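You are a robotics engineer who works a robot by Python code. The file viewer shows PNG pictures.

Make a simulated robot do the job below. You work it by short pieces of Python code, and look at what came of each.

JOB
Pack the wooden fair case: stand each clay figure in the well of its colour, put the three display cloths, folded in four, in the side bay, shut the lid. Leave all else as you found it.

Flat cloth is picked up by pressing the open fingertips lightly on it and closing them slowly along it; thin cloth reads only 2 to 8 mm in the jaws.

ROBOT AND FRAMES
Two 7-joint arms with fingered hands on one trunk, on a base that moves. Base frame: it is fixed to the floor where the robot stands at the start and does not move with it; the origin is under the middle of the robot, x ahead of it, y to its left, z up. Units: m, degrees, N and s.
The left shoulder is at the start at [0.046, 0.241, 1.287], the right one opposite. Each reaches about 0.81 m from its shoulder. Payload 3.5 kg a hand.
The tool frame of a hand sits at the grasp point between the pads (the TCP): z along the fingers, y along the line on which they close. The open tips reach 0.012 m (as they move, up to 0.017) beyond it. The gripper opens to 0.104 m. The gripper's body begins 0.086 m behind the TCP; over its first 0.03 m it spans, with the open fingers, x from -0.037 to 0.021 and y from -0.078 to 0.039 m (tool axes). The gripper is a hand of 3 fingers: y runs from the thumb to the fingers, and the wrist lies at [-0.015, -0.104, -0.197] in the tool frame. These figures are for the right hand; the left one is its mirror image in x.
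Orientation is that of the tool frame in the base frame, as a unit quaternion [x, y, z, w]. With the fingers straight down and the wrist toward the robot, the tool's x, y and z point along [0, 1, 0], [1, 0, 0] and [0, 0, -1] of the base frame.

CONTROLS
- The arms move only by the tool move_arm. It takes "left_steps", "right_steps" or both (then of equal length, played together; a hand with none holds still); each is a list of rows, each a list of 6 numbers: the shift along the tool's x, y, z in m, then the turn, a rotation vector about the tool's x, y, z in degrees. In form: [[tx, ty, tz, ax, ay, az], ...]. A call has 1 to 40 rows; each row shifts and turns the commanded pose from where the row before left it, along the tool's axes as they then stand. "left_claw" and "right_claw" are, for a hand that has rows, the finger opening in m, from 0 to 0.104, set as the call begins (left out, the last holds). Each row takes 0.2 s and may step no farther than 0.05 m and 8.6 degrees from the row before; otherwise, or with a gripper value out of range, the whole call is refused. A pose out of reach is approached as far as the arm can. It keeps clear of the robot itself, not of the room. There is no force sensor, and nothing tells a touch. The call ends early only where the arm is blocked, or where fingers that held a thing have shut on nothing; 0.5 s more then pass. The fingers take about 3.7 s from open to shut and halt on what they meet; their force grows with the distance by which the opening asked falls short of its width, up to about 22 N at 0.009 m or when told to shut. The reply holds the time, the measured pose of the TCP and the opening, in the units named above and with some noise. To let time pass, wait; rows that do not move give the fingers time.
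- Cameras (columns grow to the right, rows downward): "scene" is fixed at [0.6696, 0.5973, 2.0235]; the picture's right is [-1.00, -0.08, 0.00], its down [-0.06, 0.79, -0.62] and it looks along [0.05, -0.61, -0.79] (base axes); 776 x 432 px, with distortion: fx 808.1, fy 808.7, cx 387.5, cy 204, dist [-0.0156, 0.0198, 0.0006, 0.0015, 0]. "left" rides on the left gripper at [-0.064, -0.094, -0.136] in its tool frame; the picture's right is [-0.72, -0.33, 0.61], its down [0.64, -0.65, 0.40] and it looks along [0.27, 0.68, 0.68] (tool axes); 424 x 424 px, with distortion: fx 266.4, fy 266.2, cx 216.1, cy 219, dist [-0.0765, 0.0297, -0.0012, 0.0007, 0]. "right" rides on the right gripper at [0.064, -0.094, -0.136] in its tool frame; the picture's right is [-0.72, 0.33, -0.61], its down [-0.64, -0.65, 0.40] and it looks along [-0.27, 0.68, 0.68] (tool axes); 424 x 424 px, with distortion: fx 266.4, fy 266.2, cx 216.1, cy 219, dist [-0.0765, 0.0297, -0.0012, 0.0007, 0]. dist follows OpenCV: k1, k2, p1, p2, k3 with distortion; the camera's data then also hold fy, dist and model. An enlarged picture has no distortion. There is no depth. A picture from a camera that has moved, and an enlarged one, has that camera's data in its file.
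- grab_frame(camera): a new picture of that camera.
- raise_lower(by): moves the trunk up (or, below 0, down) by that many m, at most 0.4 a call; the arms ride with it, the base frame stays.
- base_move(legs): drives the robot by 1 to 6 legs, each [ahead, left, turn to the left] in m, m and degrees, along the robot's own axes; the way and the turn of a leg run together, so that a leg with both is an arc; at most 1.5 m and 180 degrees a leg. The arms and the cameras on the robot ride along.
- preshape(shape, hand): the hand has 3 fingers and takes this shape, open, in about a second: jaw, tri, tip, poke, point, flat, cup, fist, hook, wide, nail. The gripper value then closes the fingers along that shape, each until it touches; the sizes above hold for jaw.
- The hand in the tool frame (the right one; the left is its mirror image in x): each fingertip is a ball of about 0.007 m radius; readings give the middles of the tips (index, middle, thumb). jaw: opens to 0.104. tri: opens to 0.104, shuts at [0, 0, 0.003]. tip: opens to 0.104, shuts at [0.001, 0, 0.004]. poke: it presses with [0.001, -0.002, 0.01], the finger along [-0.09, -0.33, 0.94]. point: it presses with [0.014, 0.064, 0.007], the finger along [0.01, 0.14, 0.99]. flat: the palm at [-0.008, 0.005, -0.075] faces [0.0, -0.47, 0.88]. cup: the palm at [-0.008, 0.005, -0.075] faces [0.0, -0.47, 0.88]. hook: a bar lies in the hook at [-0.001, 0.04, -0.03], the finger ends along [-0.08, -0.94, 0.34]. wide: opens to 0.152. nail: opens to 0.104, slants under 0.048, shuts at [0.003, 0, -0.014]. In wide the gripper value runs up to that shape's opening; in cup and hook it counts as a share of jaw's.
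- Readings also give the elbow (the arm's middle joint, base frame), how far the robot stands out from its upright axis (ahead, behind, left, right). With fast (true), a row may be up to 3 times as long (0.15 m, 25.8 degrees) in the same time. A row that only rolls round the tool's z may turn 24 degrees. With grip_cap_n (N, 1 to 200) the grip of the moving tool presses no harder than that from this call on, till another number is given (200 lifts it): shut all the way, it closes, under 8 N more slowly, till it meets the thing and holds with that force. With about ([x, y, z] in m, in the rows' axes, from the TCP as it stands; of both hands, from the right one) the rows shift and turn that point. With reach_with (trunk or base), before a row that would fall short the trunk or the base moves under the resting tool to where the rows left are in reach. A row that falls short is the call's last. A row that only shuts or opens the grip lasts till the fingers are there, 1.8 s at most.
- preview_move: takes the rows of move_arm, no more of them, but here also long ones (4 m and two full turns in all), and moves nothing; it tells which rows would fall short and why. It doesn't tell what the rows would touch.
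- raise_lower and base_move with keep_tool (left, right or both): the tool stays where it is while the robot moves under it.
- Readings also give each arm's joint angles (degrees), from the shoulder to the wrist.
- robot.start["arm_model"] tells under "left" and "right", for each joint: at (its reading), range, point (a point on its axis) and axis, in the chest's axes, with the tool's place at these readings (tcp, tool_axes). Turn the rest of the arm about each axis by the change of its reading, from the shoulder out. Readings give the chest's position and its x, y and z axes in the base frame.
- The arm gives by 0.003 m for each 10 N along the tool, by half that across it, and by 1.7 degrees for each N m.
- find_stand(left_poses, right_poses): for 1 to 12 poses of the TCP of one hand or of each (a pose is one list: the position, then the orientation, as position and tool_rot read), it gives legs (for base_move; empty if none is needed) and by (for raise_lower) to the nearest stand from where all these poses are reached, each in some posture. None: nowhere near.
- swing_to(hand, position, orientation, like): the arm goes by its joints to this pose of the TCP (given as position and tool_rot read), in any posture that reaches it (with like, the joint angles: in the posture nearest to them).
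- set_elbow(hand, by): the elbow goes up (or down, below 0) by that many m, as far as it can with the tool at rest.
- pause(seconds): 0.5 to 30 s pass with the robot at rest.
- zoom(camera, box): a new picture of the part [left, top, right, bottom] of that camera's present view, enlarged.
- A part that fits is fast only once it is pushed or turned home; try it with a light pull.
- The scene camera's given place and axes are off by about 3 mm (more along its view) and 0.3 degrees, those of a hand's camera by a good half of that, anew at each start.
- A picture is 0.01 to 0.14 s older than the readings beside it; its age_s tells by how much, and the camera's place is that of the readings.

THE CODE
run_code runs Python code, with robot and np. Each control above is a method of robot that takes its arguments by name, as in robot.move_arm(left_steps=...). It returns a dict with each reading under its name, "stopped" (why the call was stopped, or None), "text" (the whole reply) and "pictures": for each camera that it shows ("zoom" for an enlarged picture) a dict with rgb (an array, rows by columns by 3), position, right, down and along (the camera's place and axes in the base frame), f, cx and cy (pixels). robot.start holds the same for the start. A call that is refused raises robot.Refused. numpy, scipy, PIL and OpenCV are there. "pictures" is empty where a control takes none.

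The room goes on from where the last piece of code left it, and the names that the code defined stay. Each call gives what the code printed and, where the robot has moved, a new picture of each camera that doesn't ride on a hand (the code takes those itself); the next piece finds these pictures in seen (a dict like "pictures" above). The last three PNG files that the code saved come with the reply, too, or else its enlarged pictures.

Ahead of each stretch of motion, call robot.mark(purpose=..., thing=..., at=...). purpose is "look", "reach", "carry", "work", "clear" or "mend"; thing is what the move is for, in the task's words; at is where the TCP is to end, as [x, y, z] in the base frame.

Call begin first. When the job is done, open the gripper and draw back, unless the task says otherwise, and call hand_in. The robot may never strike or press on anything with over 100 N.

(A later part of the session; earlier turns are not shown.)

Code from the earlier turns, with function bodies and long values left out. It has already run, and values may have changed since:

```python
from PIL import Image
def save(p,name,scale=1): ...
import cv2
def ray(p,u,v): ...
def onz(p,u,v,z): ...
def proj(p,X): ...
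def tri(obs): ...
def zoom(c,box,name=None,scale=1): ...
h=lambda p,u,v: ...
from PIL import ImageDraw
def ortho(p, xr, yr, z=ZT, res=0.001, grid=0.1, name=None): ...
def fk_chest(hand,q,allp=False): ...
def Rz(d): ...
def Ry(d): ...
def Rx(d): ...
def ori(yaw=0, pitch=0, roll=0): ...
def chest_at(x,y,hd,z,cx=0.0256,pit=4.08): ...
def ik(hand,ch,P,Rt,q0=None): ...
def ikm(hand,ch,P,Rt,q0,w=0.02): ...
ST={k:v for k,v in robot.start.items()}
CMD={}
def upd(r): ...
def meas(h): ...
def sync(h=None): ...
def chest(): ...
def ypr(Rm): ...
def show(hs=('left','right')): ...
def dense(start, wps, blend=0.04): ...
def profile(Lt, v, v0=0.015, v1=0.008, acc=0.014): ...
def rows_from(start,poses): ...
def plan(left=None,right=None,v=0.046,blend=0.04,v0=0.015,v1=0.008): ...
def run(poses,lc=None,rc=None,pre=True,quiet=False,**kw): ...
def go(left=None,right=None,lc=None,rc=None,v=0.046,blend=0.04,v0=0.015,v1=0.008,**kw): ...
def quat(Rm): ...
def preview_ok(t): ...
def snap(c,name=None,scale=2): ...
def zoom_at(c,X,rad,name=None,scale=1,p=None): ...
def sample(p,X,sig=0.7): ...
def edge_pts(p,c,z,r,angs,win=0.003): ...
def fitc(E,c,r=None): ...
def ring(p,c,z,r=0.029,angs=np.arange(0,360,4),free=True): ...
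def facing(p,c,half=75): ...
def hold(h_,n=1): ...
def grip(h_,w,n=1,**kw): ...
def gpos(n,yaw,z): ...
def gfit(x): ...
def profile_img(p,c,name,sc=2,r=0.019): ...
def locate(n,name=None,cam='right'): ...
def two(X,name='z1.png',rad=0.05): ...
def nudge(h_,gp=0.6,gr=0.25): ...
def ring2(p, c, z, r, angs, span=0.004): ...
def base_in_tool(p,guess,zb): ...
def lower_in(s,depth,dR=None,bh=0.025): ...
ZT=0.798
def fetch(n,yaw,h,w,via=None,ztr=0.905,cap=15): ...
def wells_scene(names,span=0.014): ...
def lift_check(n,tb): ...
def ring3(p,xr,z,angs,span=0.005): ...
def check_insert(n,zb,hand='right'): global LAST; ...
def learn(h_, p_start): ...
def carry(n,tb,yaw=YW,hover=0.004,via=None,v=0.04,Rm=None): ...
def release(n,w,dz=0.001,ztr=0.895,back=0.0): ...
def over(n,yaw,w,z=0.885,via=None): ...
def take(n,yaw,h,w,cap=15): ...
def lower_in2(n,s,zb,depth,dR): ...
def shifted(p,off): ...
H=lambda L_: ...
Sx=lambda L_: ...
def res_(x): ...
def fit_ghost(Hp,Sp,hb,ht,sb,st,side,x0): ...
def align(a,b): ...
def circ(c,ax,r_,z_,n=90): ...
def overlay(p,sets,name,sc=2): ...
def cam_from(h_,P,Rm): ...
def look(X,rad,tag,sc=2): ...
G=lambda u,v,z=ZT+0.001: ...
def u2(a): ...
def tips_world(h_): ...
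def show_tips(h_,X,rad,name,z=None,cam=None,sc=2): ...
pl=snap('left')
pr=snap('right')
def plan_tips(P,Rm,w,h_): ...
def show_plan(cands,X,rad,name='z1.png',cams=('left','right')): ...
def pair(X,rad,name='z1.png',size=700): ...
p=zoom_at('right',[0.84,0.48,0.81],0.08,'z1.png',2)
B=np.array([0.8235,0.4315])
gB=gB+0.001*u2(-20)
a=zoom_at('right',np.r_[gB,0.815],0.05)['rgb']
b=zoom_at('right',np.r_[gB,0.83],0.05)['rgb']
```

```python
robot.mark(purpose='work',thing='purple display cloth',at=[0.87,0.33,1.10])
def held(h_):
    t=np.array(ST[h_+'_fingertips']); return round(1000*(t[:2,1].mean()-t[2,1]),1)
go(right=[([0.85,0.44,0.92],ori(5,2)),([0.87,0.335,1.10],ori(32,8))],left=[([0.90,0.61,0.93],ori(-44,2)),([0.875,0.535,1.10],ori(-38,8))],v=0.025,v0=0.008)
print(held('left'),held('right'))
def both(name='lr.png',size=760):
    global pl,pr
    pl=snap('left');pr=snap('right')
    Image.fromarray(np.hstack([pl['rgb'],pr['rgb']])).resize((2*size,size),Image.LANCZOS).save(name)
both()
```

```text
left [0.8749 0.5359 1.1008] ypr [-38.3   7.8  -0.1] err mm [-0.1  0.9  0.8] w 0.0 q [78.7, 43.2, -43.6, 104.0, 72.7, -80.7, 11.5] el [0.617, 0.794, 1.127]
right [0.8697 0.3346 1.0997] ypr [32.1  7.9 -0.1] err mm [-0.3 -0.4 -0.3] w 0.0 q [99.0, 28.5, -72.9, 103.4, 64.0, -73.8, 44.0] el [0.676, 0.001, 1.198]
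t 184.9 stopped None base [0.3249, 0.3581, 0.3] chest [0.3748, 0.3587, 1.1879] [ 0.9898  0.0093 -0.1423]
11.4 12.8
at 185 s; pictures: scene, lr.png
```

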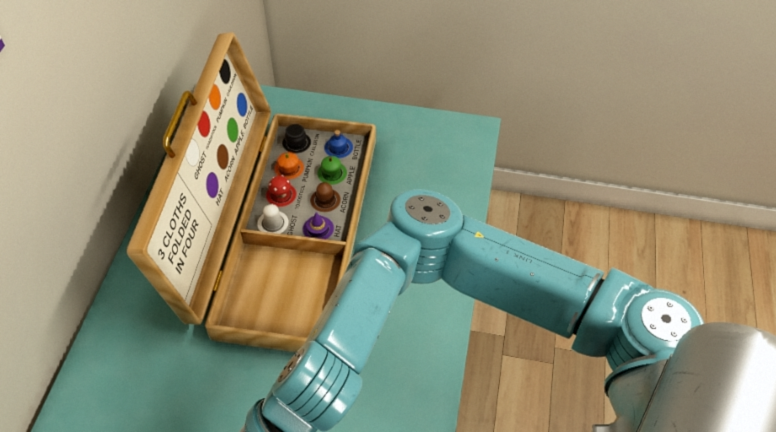

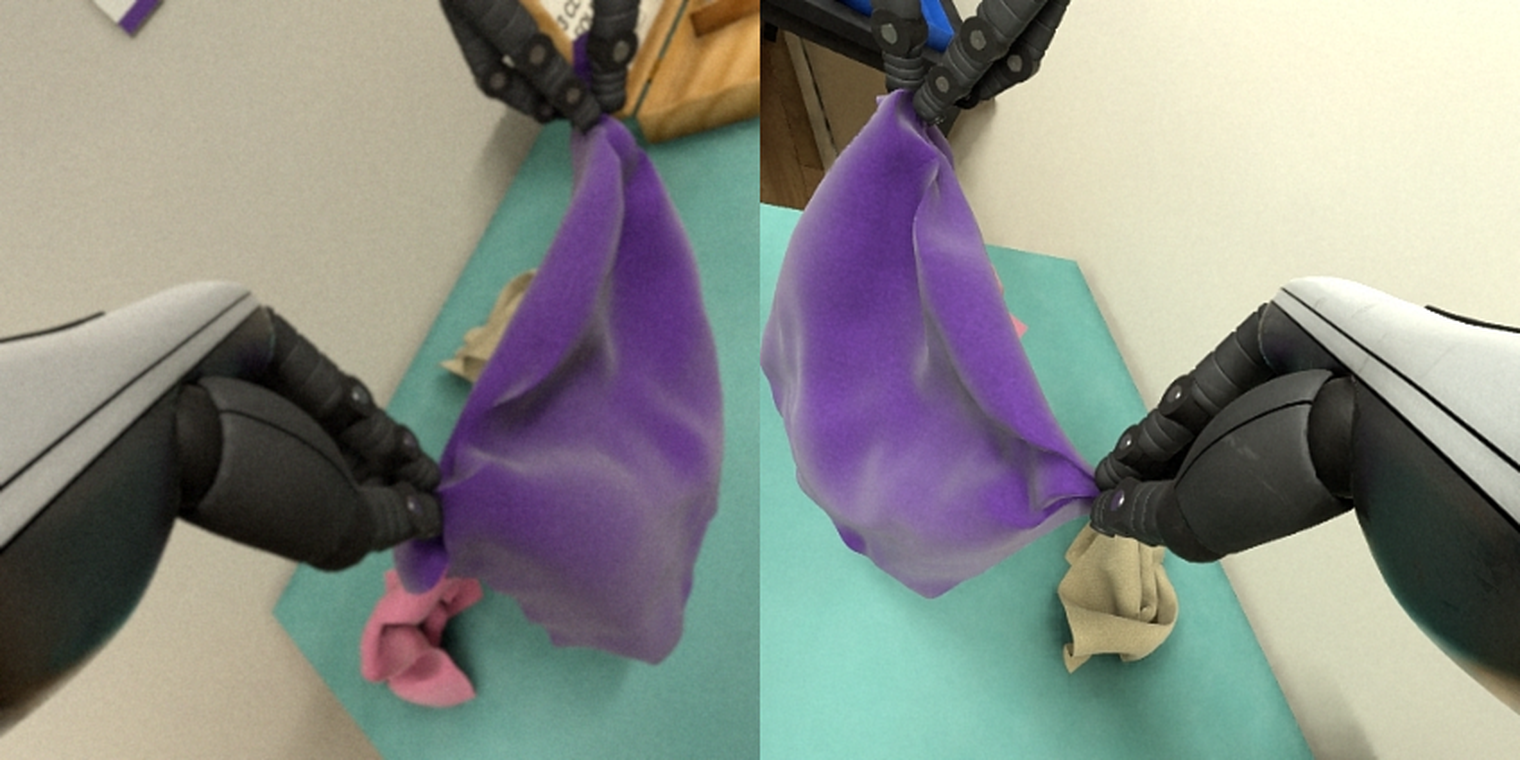

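```python
def vert(p,yr,zr,x,res=0.0006):
    ys=np.arange(yr[1],yr[0],-res); zs=np.arange(zr[1],zr[0],-res); Z,Y=np.meshgrid(zs,ys,indexing='ij')
    X=np.stack([np.full_like(Y,x),Y,Z],-1); Pn=X-p['position']; cz=Pn@p['along']; a=(Pn@p['right'])/cz; b=(Pn@p['down'])/cz; r2=a*a+b*b
    if p.get('dist') is not None:
        k1,k2,p1,p2,k3=p['dist']; f=1+k1*r2+k2*r2**2; a,b=a*f,b*f
    u=(p['f']*a+p['cx']).astype(np.float32); v=(p['f']*b+p['cy']).astype(np.float32); u[(cz<0.01)|(r2>2)]=-10
    I=Image.fromarray(cv2.remap(p['rgb'],u,v,cv2.INTER_CUBIC)); d=ImageDraw.Draw(I,'RGBA')
    for g in np.arange(np.ceil(zr[0]/0.05)*0.05,zr[1],0.05): r=(zr[1]-g)/res; d.line([(0,r),(I.width,r)],fill=(255,255,0,90)); d.text((2,r+1),'%.2f'%g,fill=(255,0,0))
    for g in np.arange(np.ceil(yr[0]/0.05)*0.05,yr[1],0.05): c=(yr[1]-g)/res; d.line([(c,0),(c,I.height)],fill=(255,255,0,90)); d.text((c+2,2),'%.2f'%g,fill=(255,0,0))
    return np.array(I)
Image.fromarray(np.hstack([vert(p,(0.22,0.65),(0.76,1.15),0.865) for p in (pl,pr)])).save('o1.png')
```

```text
at 185 s; pictures: o1.png
```

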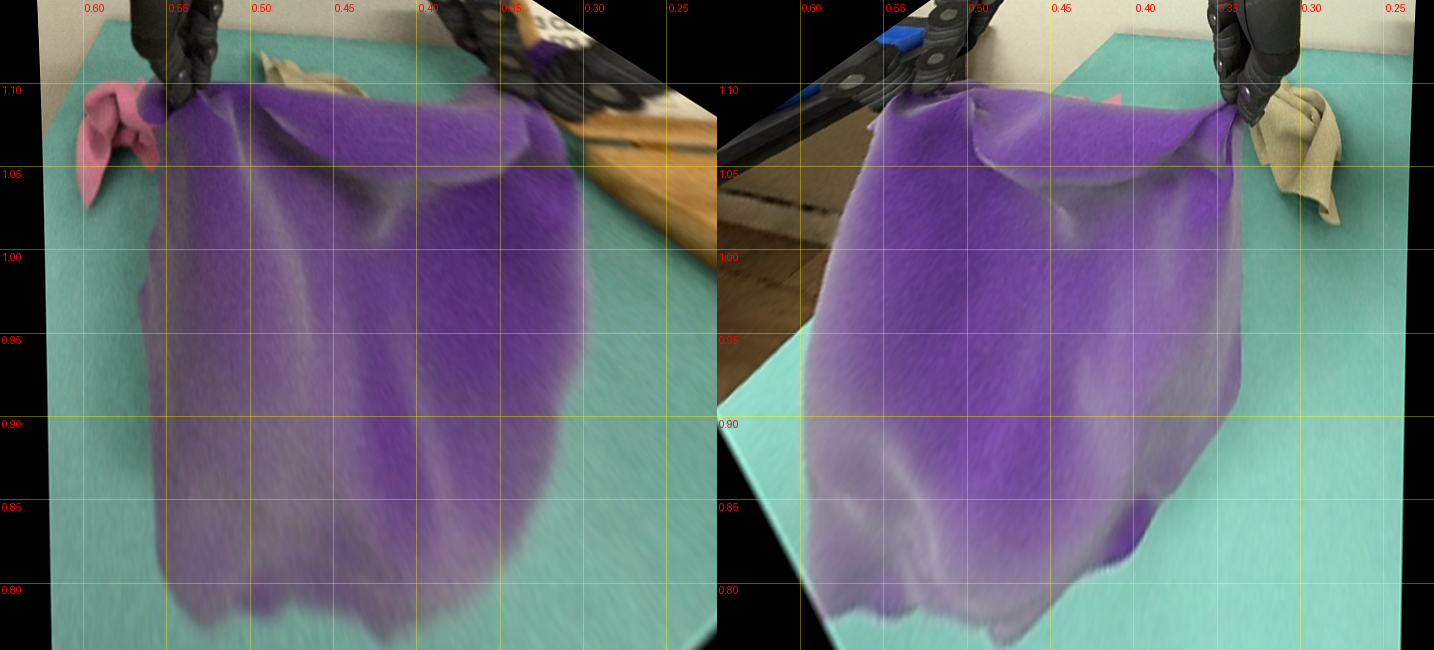

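```python
def duo(pts,yc,d,yl,yr,pit=None,**kw):
    # pts: list of (x,z[,pitch]) for both hands, d apart about yc
    L_=[([p[0],yc+d/2,p[1]],ori(yl,p[2] if len(p)>2 else 2)) for p in pts]; R_=[([p[0],yc-d/2,p[1]],ori(yr,p[2] if len(p)>2 else 2)) for p in pts]
    r=go(left=L_,right=R_,**kw); print('held',held('left'),held('right')); return r
duo([(0.985,1.10,12)],0.415,0.222,-38,35,v=0.03,v0=0.01)
both()
```

```text
left [0.9851 0.5257 1.1008] ypr [-38.3  12.1  -0.3] err mm [ 0.1 -0.3  0.8] w 0.0 q [84.3, 29.7, -45.4, 73.8, 70.1, -72.2, -5.8] el [0.66, 0.733, 1.139]
right [0.9851 0.3041 1.0999] ypr [34.8 12.1 -0. ] err mm [ 0.1  0.1 -0.1] w 0.0 q [97.5, 24.2, -71.6, 75.1, 70.9, -60.0, 17.3] el [0.684, 0.022, 1.19]
t 188.2 stopped None base [0.3249, 0.3581, 0.3] chest [0.3749, 0.3586, 1.1876] [ 0.9897  0.0093 -0.1426]
held 11.9 12.8
at 189 s; pictures: scene, lr.png
```

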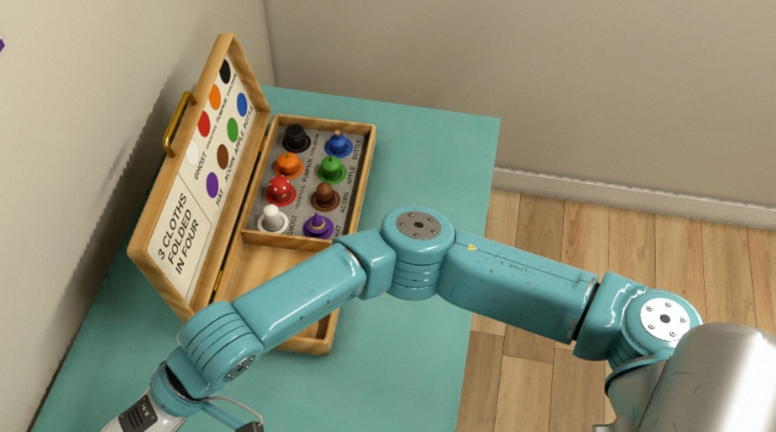

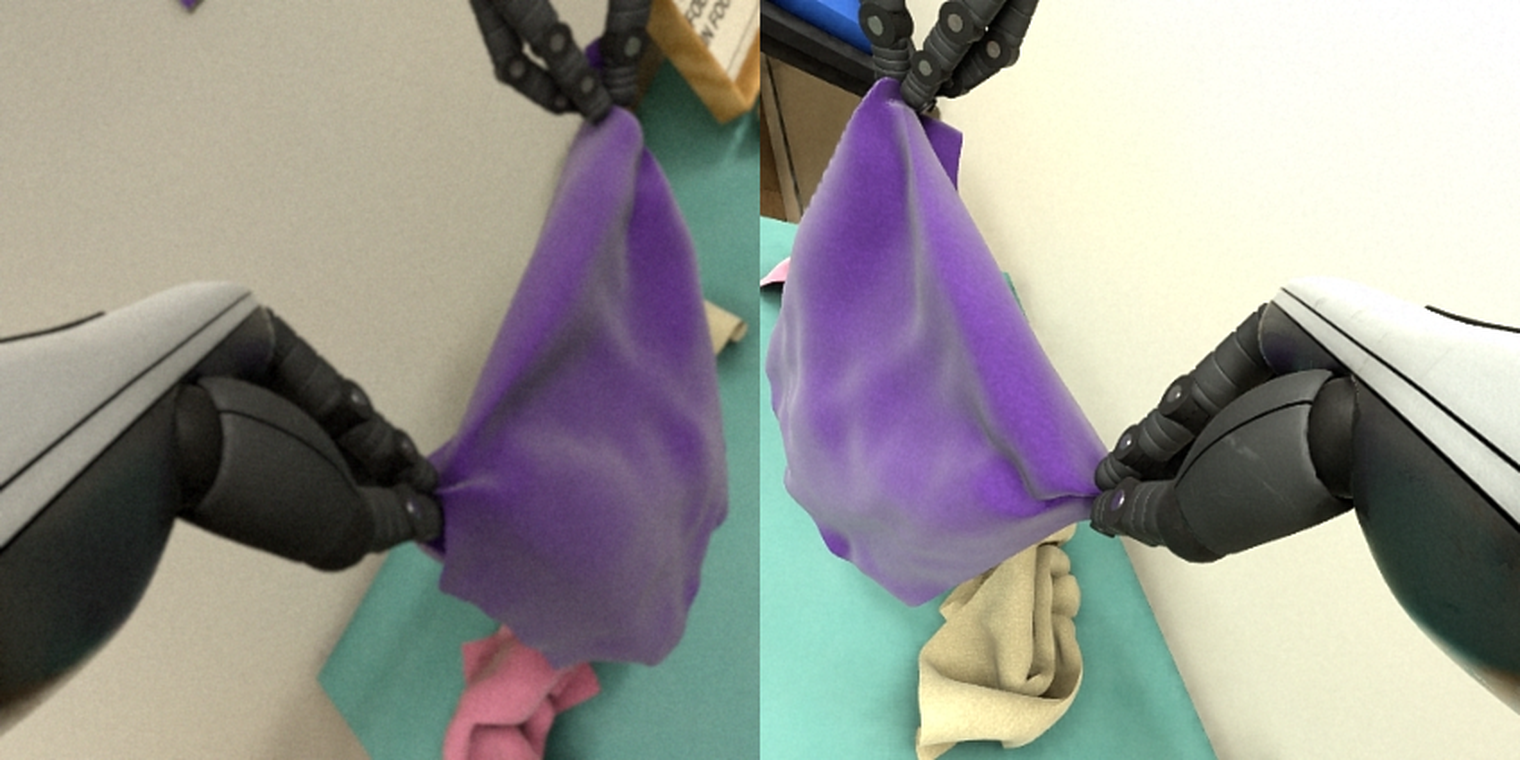

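```python
robot.mark(purpose='work',thing='purple display cloth',at=[0.69,0.30,0.87])
duo([(0.965,1.06,10),(0.86,0.97,6),(0.77,0.90,2),(0.69,0.865,0)],0.415,0.232,-35,33,v=0.03,v0=0.012)
both()
def top2(xr,yr,z=ZT+0.004,res=0.0007,name='o1.png',ps=None):
    ims=[]
    for p in (ps or (pl,pr)):
        ortho(p,xr,yr,z=z,res=res,grid=0.05,name='tmp.jpg'); ims.append(np.array(Image.open('tmp.jpg')))
    Image.fromarray(np.hstack(ims)).save(name)
top2((0.62,1.08),(0.18,0.66))
```

```text
left [0.6887 0.5294 0.867 ] ypr [-35.    0.3  -0.4] err mm [-1.3 -1.6  2. ] w 0.0 q [36.8, 60.9, -53.8, 140.6, 36.7, -65.5, 36.7] el [0.485, 0.852, 1.046]
right [0.6899 0.3003 0.8653] ypr [32.8  0.3  0.3] err mm [-0.1  1.3  0.3] w 0.0 q [67.6, 39.7, -89.2, 136.3, 26.6, -77.0, 66.0] el [0.614, -0.05, 1.058]
t 192.2 stopped None base [0.3249, 0.3581, 0.3] chest [0.3749, 0.3586, 1.1875] [ 0.9897  0.0093 -0.1426]
held 12.5 13.0
at 193 s; pictures: scene, lr.png, o1.png
```

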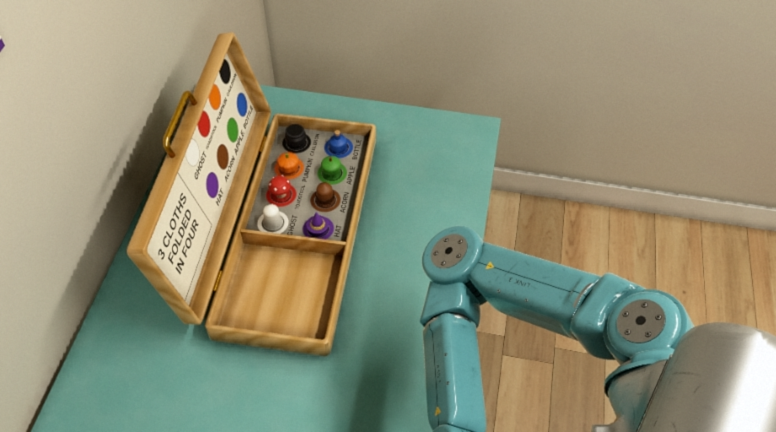

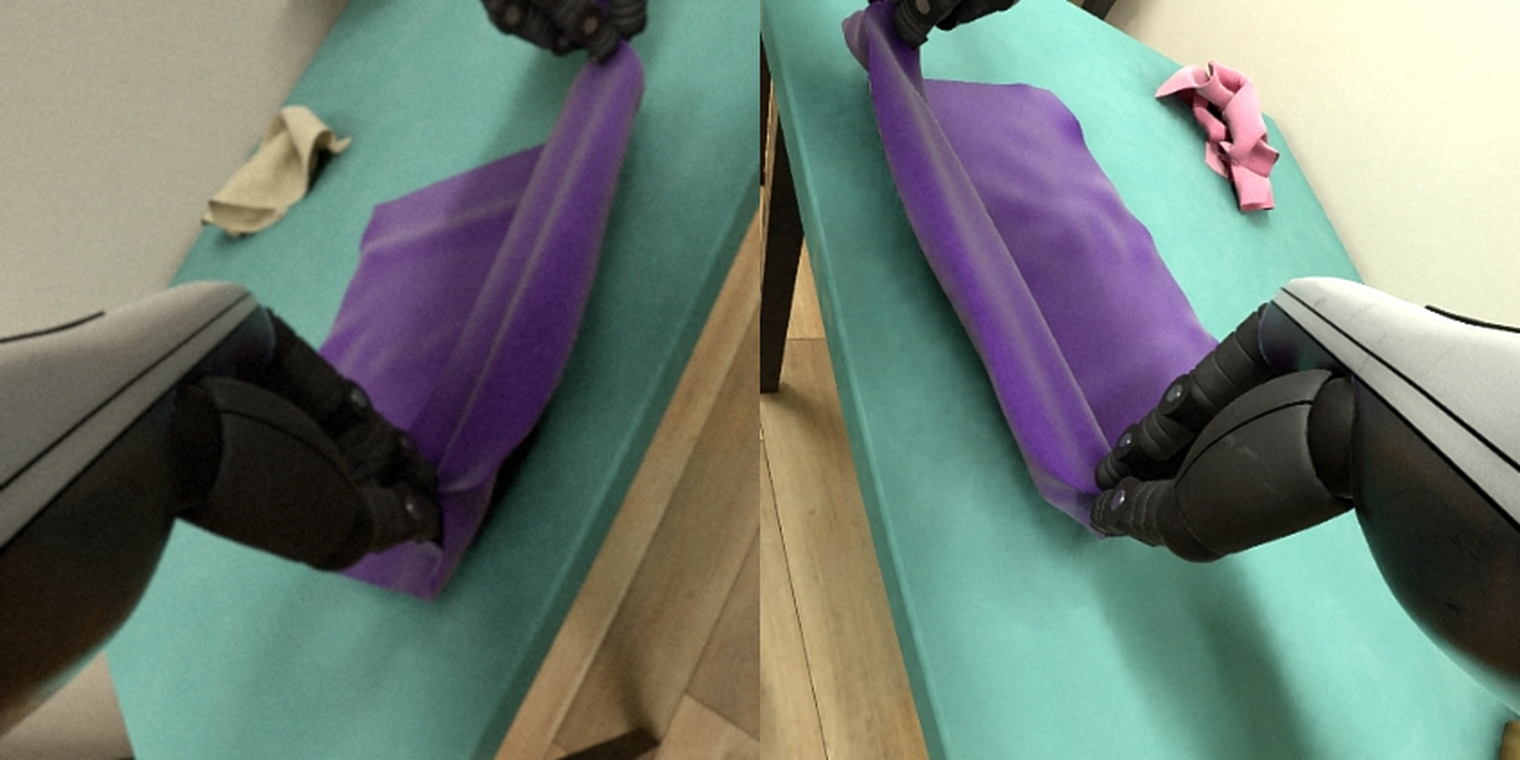

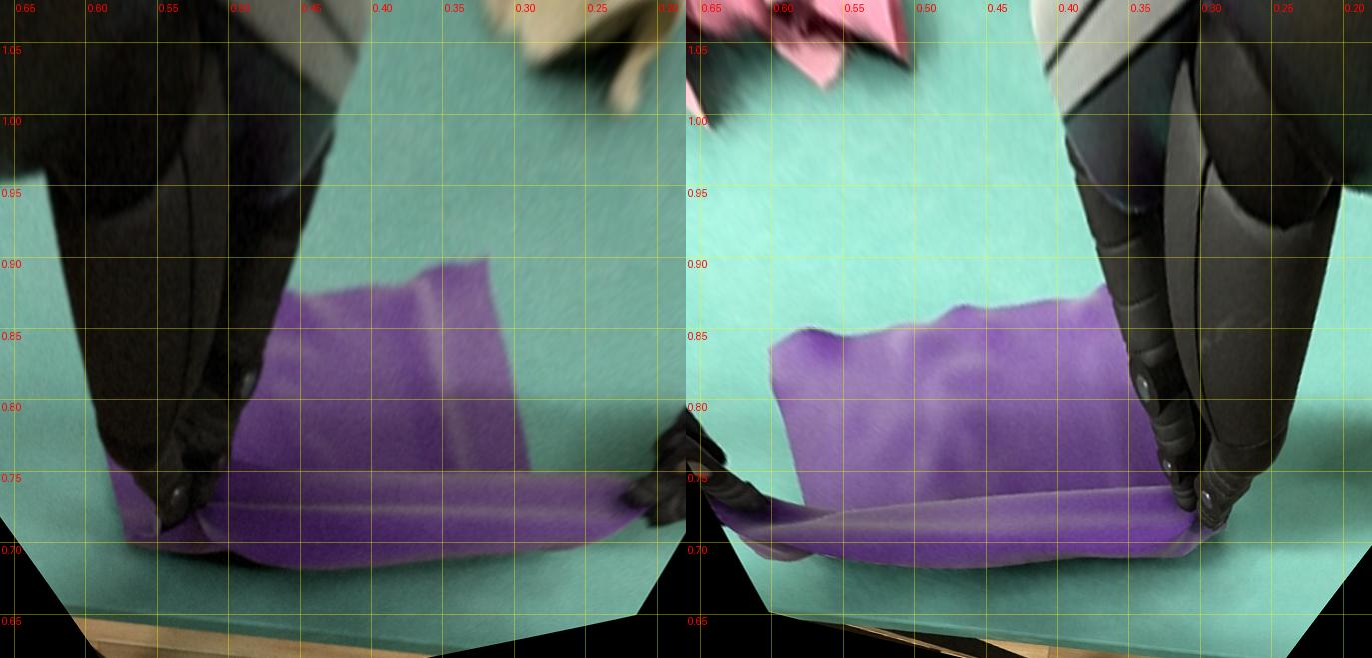

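```python
robot.mark(purpose='work',thing='purple display cloth',at=[0.865,0.342,0.82])
go(left=[([0.722,0.54,0.875],ori(-30,2)),([0.77,0.552,0.86],None),([0.795,0.558,0.828],ori(-26,2))],right=[([0.755,0.315,0.895],ori(38,2)),([0.825,0.333,0.87],None),([0.86,0.340,0.828],ori(43,2))],v=0.02,v0=0.01,blend=0.03)
print(held('left'),held('right'))
both(); top2((0.62,1.0),(0.22,0.68),z=ZT+0.008)
```

```text
left [0.7948 0.5584 0.828 ] ypr [-25.8   2.   -0. ] err mm [-0.2  0.4  0. ] w 0.0 q [41.2, 53.1, -53.9, 117.5, 37.3, -57.8, 32.0] el [0.513, 0.828, 1.027]
right [0.86   0.3404 0.8276] ypr [43.1  2.  -0. ] err mm [ 0.   0.4 -0.4] w 0.0 q [74.7, 26.5, -88.8, 91.5, 48.2, -46.7, 33.2] el [0.657, 0.012, 1.073]
t 195.5 stopped None base [0.3249, 0.3581, 0.3] chest [0.3749, 0.3588, 1.1879] [ 0.9898  0.0092 -0.1423]
9.4 13.0
at 196 s; pictures: scene, lr.png, o1.png
```

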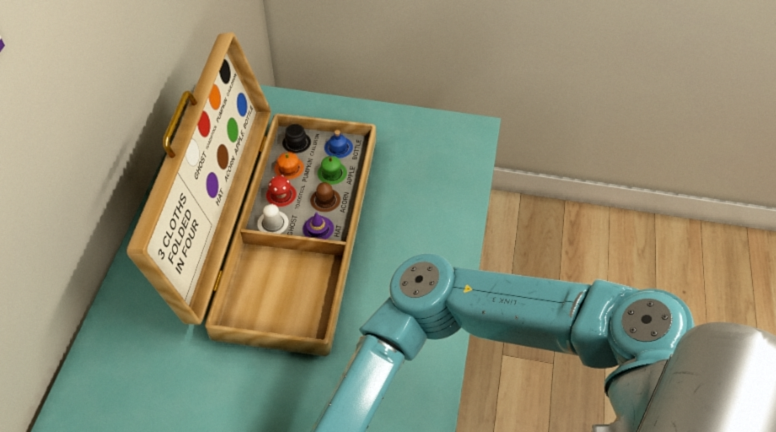

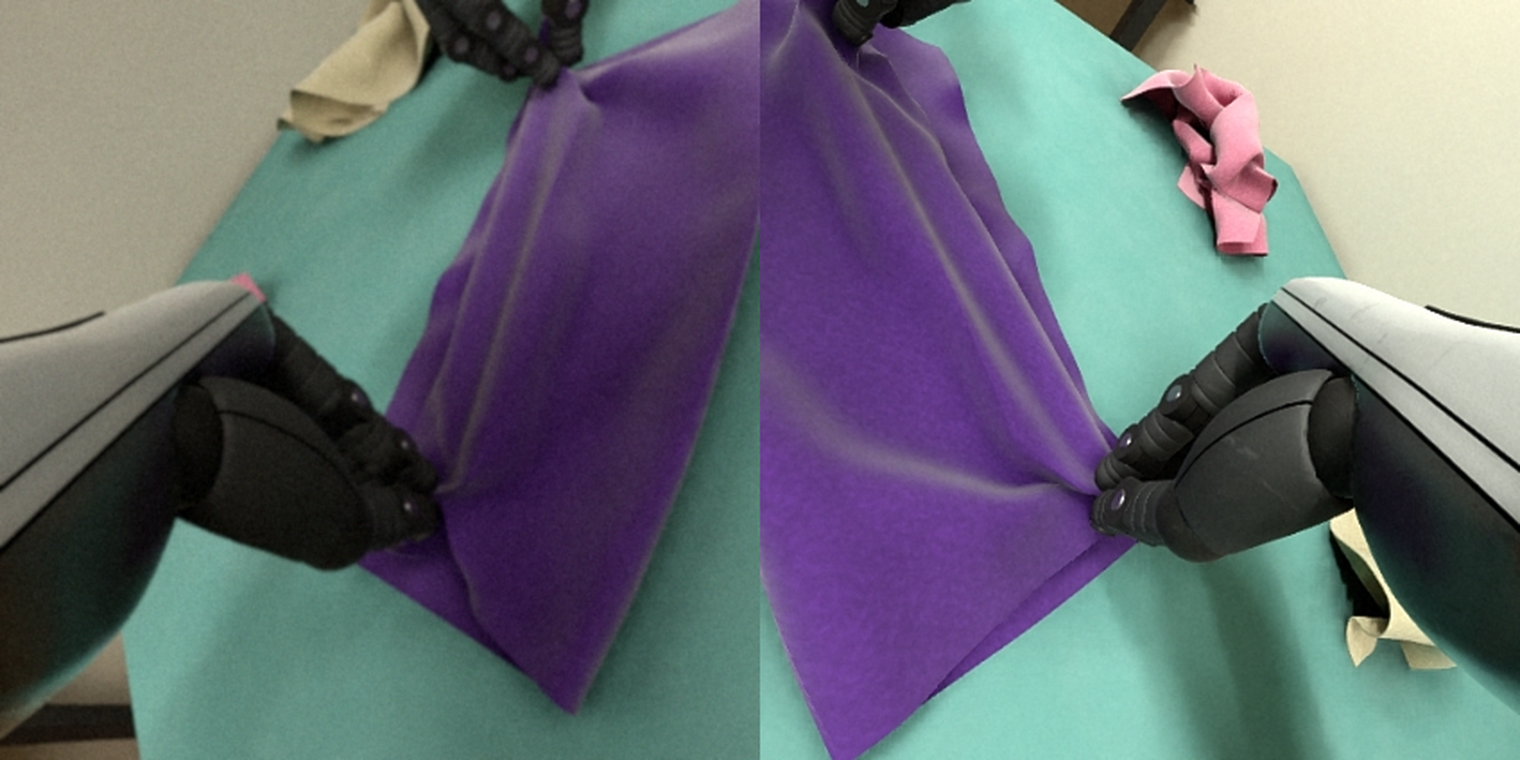

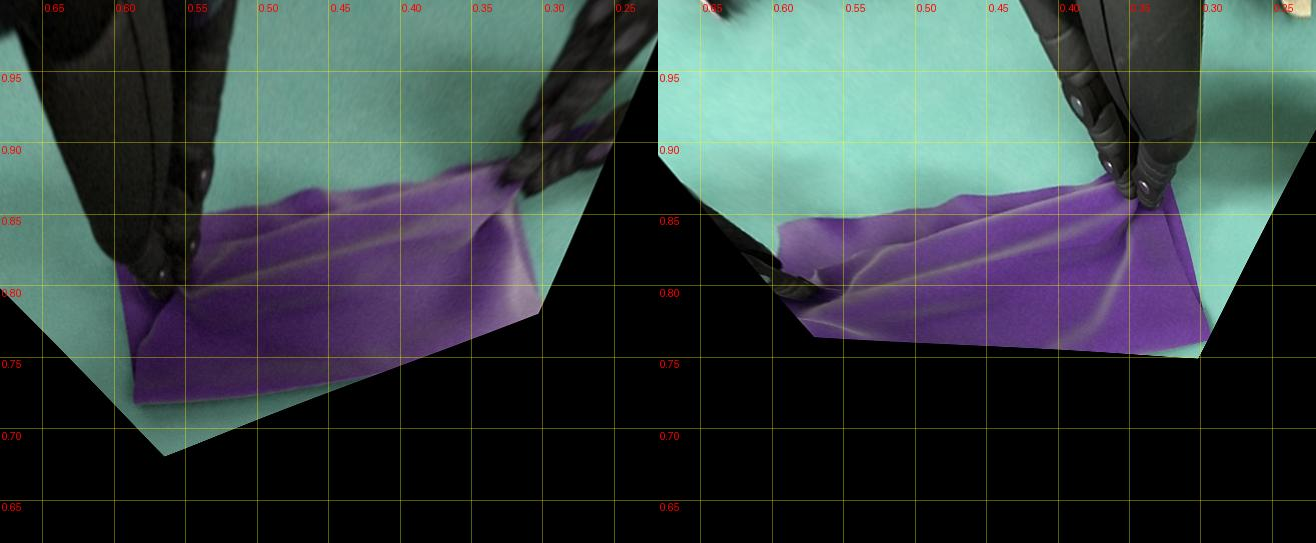

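```python
a=zoom_at('right',[0.82,0.53,0.81],0.07)['rgb']; b=zoom_at('left',[0.87,0.35,0.815],0.07)['rgb']
Image.fromarray(np.hstack([a,b])).resize((1400,700),Image.LANCZOS).save('z1.png')
```

```text
at 196 s; pictures: z1.png
```

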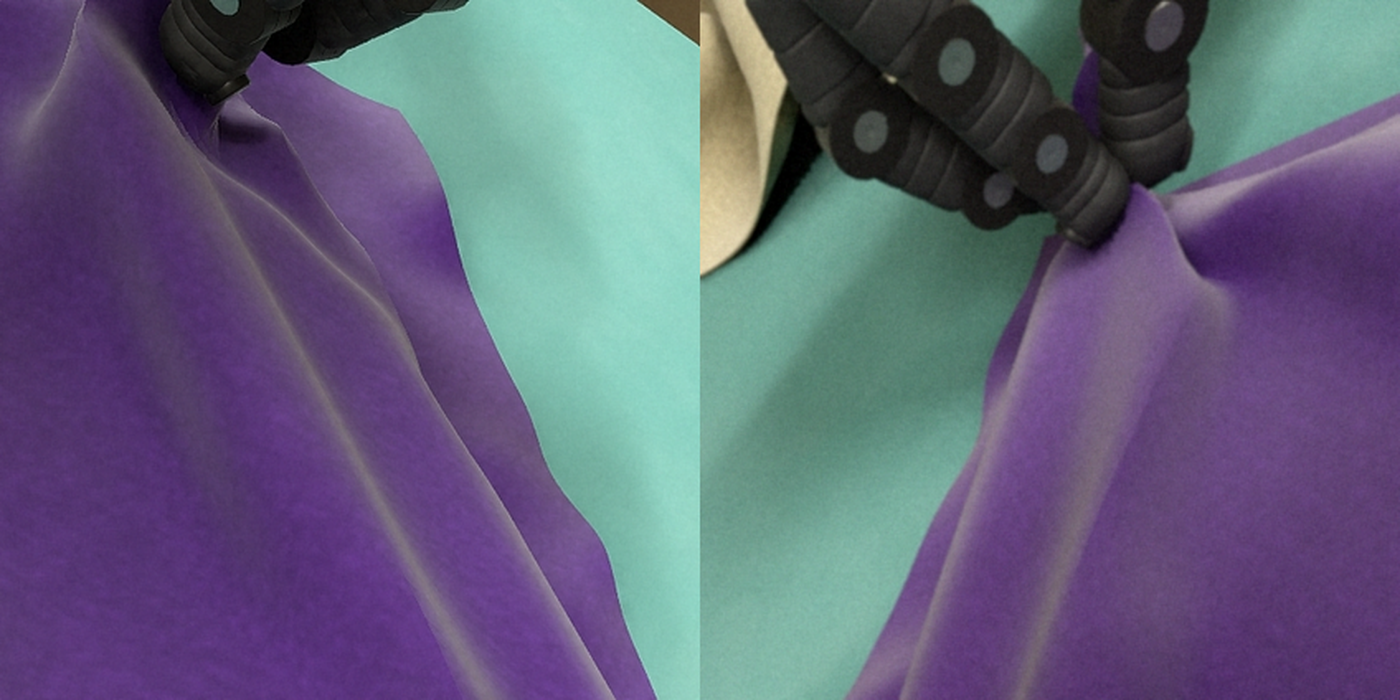

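```python
nf=u2(11)
PLf=np.array([0.797,0.559]);PRf=np.array([0.858,0.340])
def orp(yaw,lean,az=11):
    # tool at this yaw, leaned forward about the horizontal axis across heading az
    return Rz(az)@Ry(-lean)@Rz(-az)@ori(yaw,2)
go(left=[(np.r_[PLf+0.005*nf,0.862],orp(-26,22)),(np.r_[PLf+0.022*nf,0.862],orp(-26,30))],right=[(np.r_[PRf+0.003*nf,0.862],orp(43,22)),(np.r_[PRf+0.018*nf,0.862],orp(43,30))],v=0.025,v0=0.012)
print(held('left'),held('right')); both()
```

```text
left [0.8182 0.5638 0.8628] ypr [-22.1  26.8  17.2] err mm [-0.4  0.6  0.8] w 0.0 q [26.6, 54.0, -50.2, 125.8, -8.0, -48.7, 45.7] el [0.469, 0.831, 1.006]
right [0.8757 0.3441 0.862 ] ypr [ 39.5  28.2 -15.3] err mm [0.  0.7 0. ] w 0.0 q [59.4, 31.9, -81.0, 104.8, -2.8, -43.1, 51.3] el [0.612, -0.015, 1.02]
t 197.8 stopped None base [0.3249, 0.3581, 0.3] chest [0.3746, 0.3587, 1.1886] [ 0.9899  0.0093 -0.1417]
10.6 13.0
at 198 s; pictures: scene, lr.png
```

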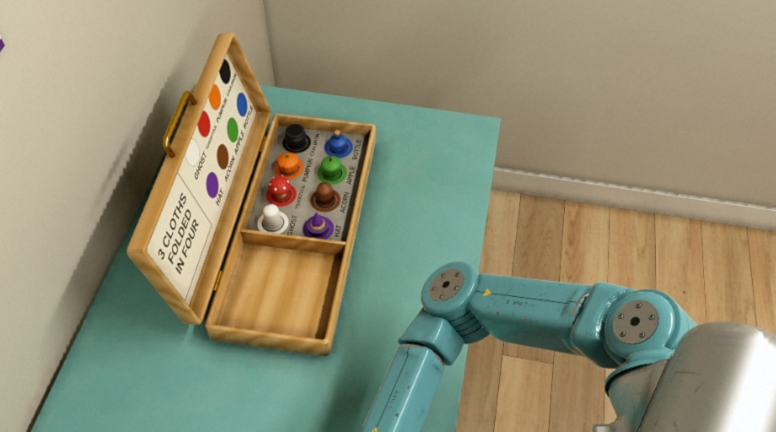

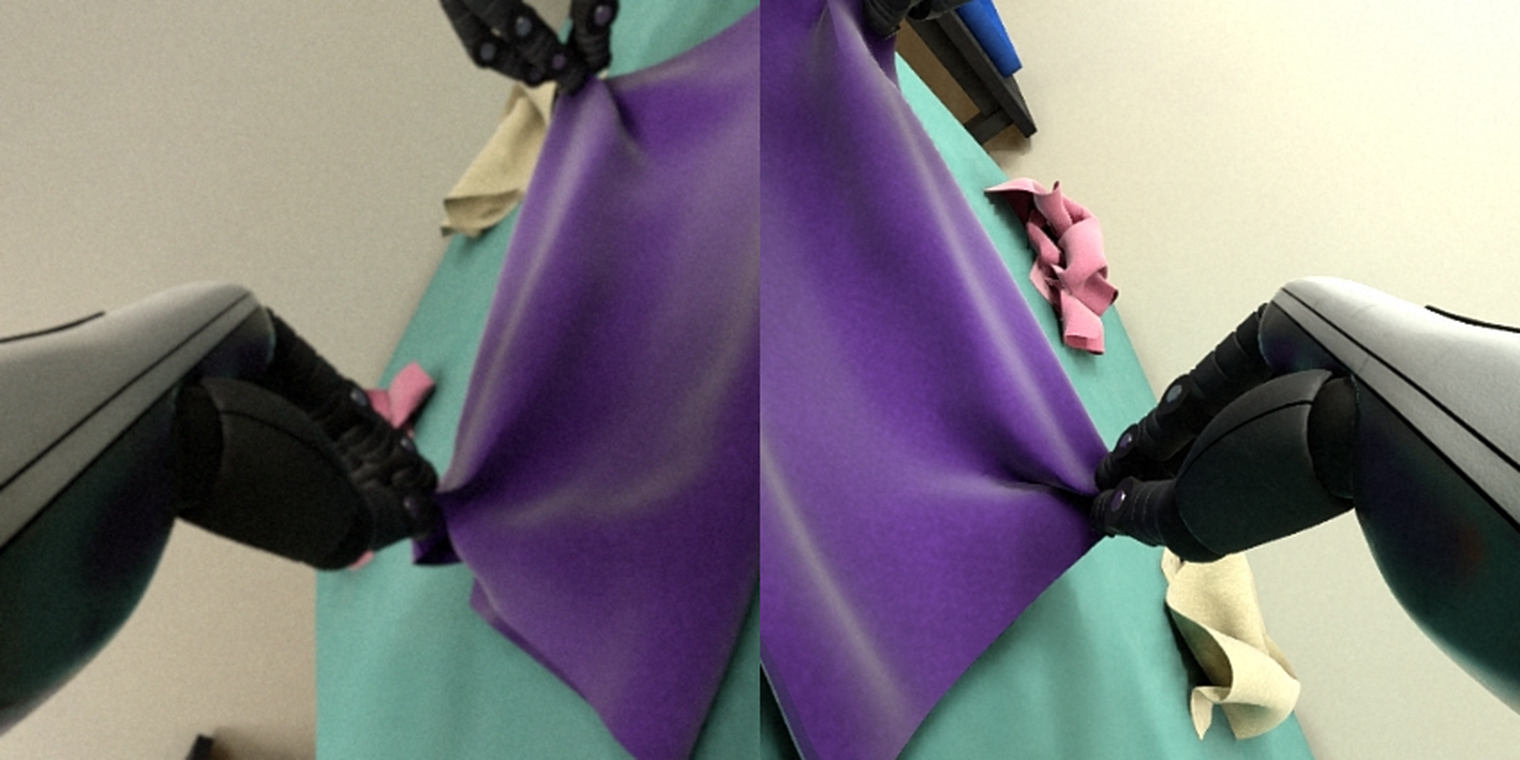

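```python
ef=u2(101)
go(left=[(np.r_[PLf+0.026*nf,0.848],orp(-26,28)),(np.r_[PLf+0.004*nf-0.002*ef,0.821],orp(-26,8))],right=[(np.r_[PRf+0.021*nf,0.846],orp(43,28)),(np.r_[PRf+0.0*nf+0.002*ef,0.821],orp(43,8))],v=0.02,v0=0.012,blend=0.01)
print(held('left'),held('right')); both(); top2((0.66,0.96),(0.24,0.66),z=ZT+0.008)
```

```text
left [0.8007 0.5581 0.822 ] ypr [-25.7   8.2   4.9] err mm [-0.6  0.3  1. ] w 0.0 q [37.6, 53.4, -55.0, 119.6, 24.1, -53.8, 36.7] el [0.502, 0.829, 1.019]
right [0.8582 0.3426 0.8211] ypr [42.7  9.  -4.2] err mm [0.6 0.6 0.1] w 0.0 q [70.8, 28.6, -89.1, 96.7, 31.5, -44.4, 42.3] el [0.646, 0.002, 1.057]
t 199.9 stopped None base [0.3249, 0.3581, 0.3] chest [0.3749, 0.3587, 1.1872] [ 0.9897  0.0093 -0.1428]
9.2 13.0
at 200 s; pictures: scene, lr.png, o1.png
```

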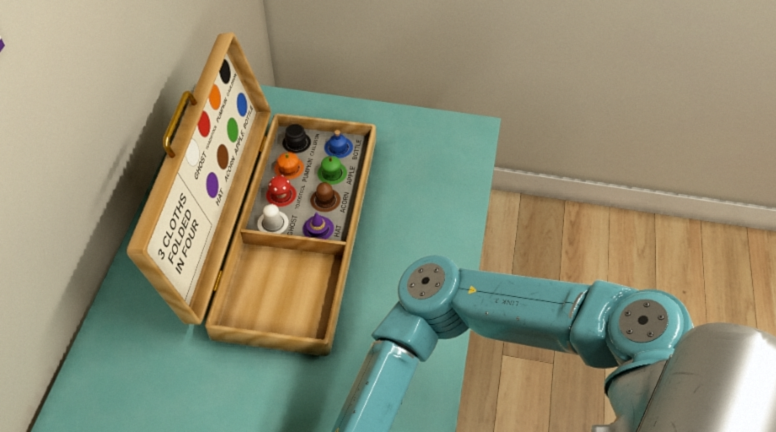

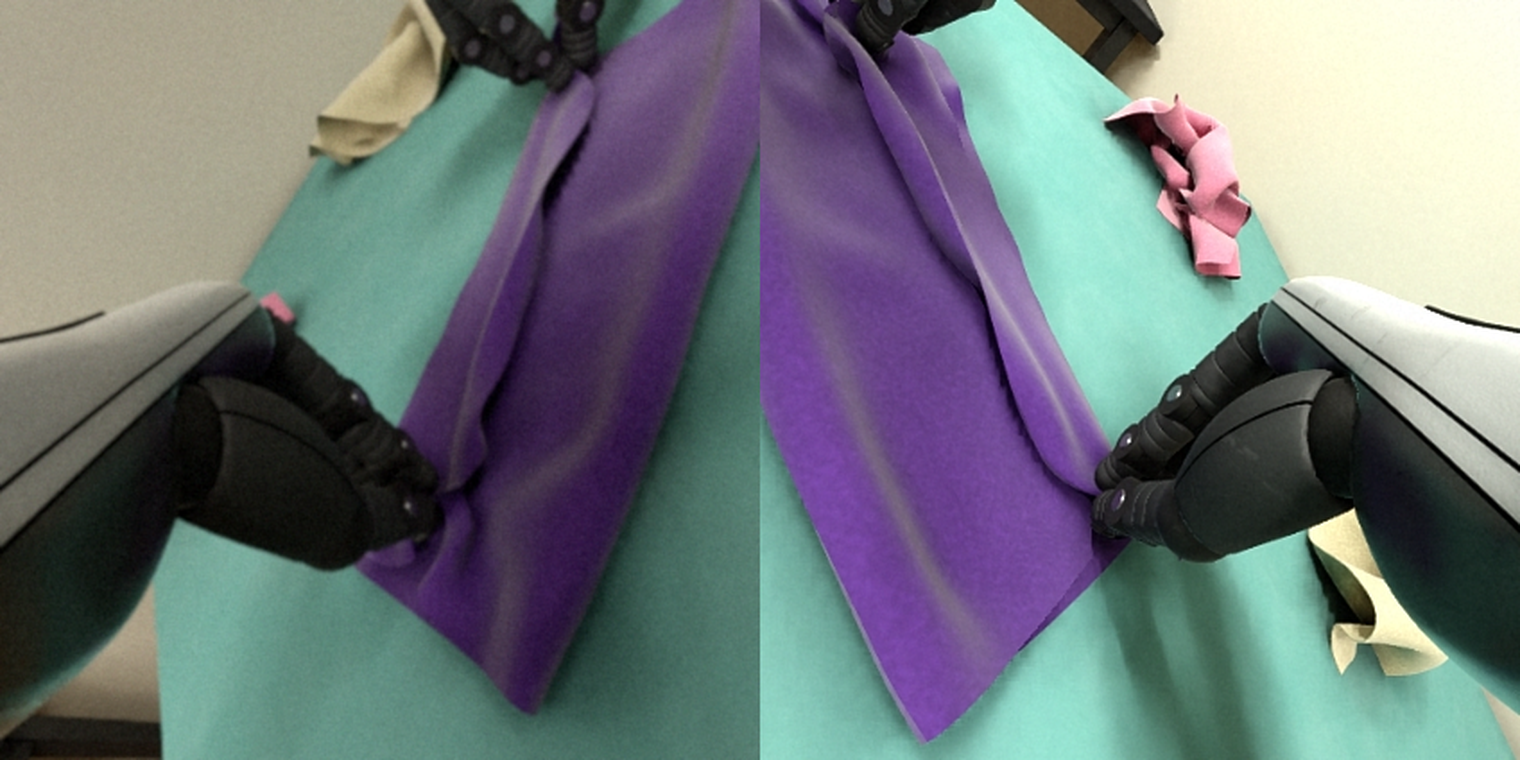

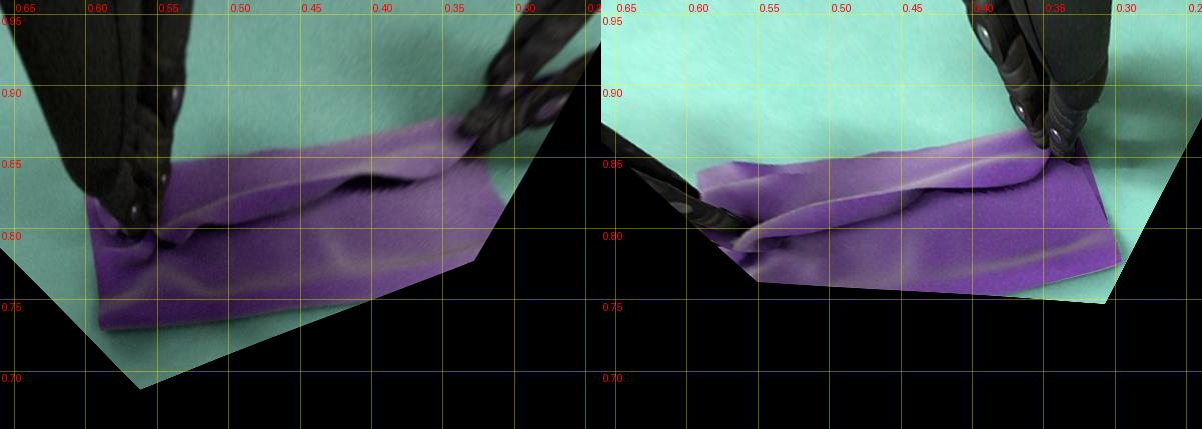

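```python
FL=np.array([0.843,0.597])-0.139*nf-0.036*ef; FR=np.array([0.893,0.32])-0.139*nf+0.029*ef
print(FL,FR)
def arc(F,pts,yaw): return [(np.r_[F+s_*nf,0.805+z_],orp(yaw,ln)) for s_,z_,ln in pts]
robot.mark(purpose='mend',thing='purple display cloth',at=[0.86,0.342,0.82])
go(left=arc(FL,[(0.04,0.06,5),(-0.025,0.068,0)],-26),right=arc(FR,[(0.05,0.07,5),(-0.025,0.085,0)],43),v=0.025,v0=0.012,blend=0.02)
go(left=arc(FL,[(0.04,0.068,22),(0.088,0.043,36),(0.083,0.018,25)],-26),right=arc(FR,[(0.05,0.082,22),(0.106,0.040,36),(0.102,0.018,25)],43),v=0.022,v0=0.012,blend=0.012)
print(held('left'),held('right')); both(); top2((0.66,0.96),(0.24,0.66),z=ZT+0.008)
```

```text
[0.7134 0.5351] [0.751  0.3219]
left [0.6891 0.5315 0.8731] ypr [-25.8   1.8  -0.1] err mm [0.2 1.1 0.1] w 0.0 q [35.6, 59.8, -54.3, 143.9, 28.2, -71.5, 48.0] el [0.484, 0.849, 1.04]
right [0.7272 0.3171 0.8894] ypr [42.8  2.1  0. ] err mm [ 0.7 -0.1 -0.6] w 0.0 q [73.9, 39.4, -87.0, 129.6, 37.5, -66.4, 52.9] el [0.628, -0.049, 1.083]
t 202.0 stopped None base [0.3249, 0.3581, 0.3] chest [0.3749, 0.3587, 1.1876] [ 0.9897  0.0093 -0.1425]
left [0.7939 0.5513 0.824 ] ypr [-23.5  22.2  14.7] err mm [-1.   0.3  1. ] w 0.0 q [27.2, 53.4, -56.6, 124.4, -9.3, -49.8, 49.6] el [0.47, 0.828, 1.002]
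right [0.8516 0.3411 0.8229] ypr [ 40.4  23.4 -13. ] err mm [ 0.5 -0.3 -0.1] w 0.0 q [62.1, 32.2, -89.2, 104.2, -2.9, -43.8, 58.3] el [0.617, -0.016, 1.026]
t 205.3 stopped None base [0.3249, 0.3581, 0.3] chest [0.3746, 0.3586, 1.188] [ 0.9898  0.0092 -0.1421]
9.4 12.4
at 205 s; pictures: scene, lr.png, o1.png
```

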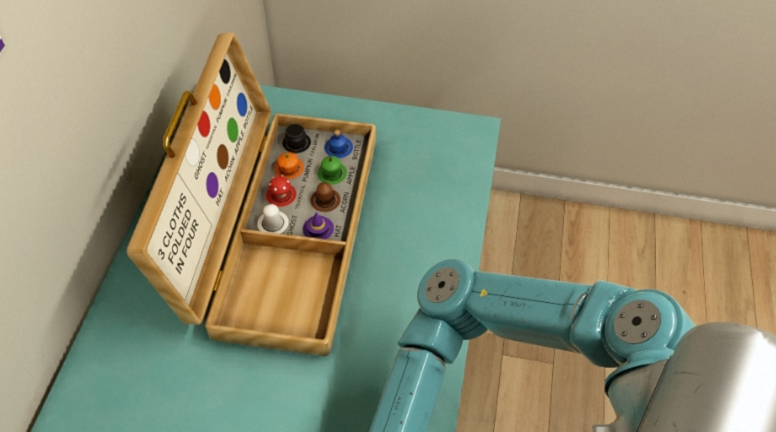

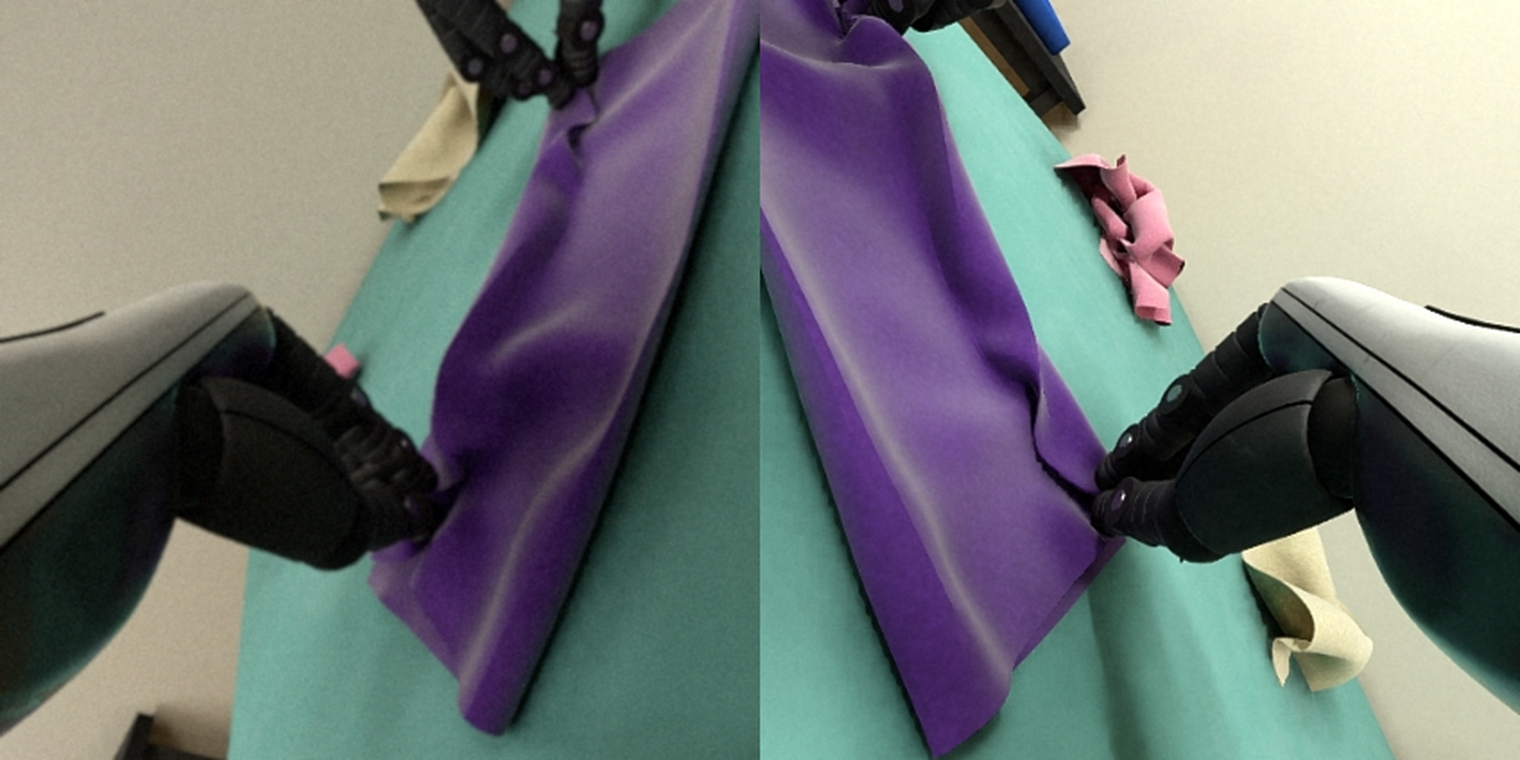

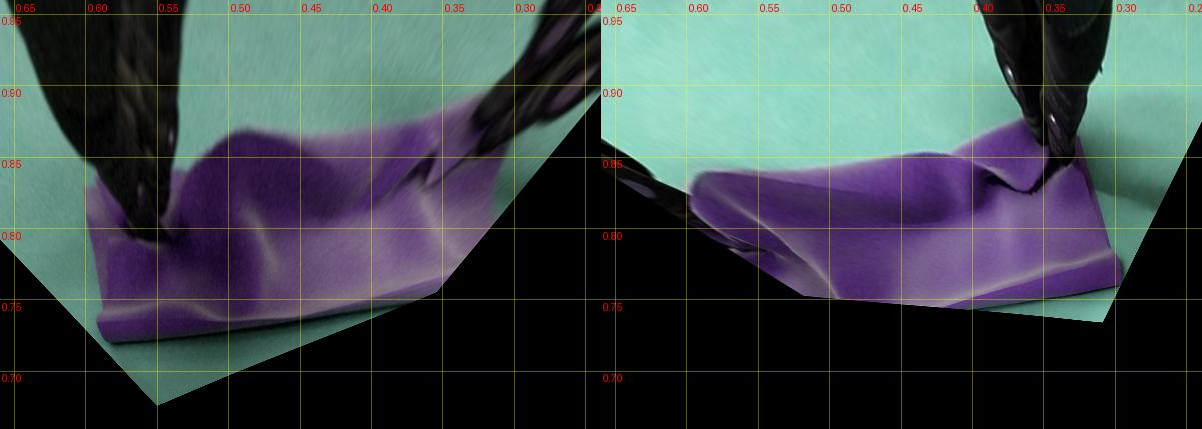

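```python
robot.mark(purpose='clear',thing='purple display cloth',at=[0.80,0.30,0.95])
def let_go(hs,w=0.03,rows=4,then=None,**kw):
    ps={h_:hold(h_,rows) for h_ in hs}
    if then:
        t=plan(**then,v0=0.01,v1=0.012)
        for h_ in t: ps[h_]=ps.get(h_,hold(h_,rows))+t[h_]
    return run(ps,lc=w if 'left' in hs else None,rc=w if 'right' in hs else None,**kw)
PL,QL=CMD['left'];PR,QR=CMD['right']
let_go(['left','right'],0.04,5,then=dict(left=[(PL+[-0.005,0.005,0.04],None),([0.77,0.60,0.95],ori(-35,2))],right=[(PR+[-0.005,-0.005,0.04],None),([0.80,0.28,0.95],ori(40,2))]))
nudge('left');nudge('right')
both(); top2((0.66,0.96),(0.24,0.66),z=ZT+0.008,res=0.0006)
```

```text
left [0.7692 0.6005 0.9509] ypr [-34.9   2.   -0.3] err mm [-0.8  0.5  0.9] w 0.0408 q [57.2, 70.7, -52.5, 127.8, 67.0, -58.9, 19.6] el [0.493, 0.877, 1.119]
right [0.8002 0.2805 0.9498] ypr [39.9  2.1  0.2] err mm [ 0.2  0.5 -0.2] w 0.0388 q [89.3, 43.8, -88.2, 120.2, 56.2, -59.1, 44.4] el [0.633, -0.068, 1.15]
t 209.3 stopped None base [0.3249, 0.3581, 0.3] chest [0.3748, 0.3586, 1.1882] [ 0.9898  0.0093 -0.1421]
at 209 s; pictures: scene, lr.png, o1.png
```

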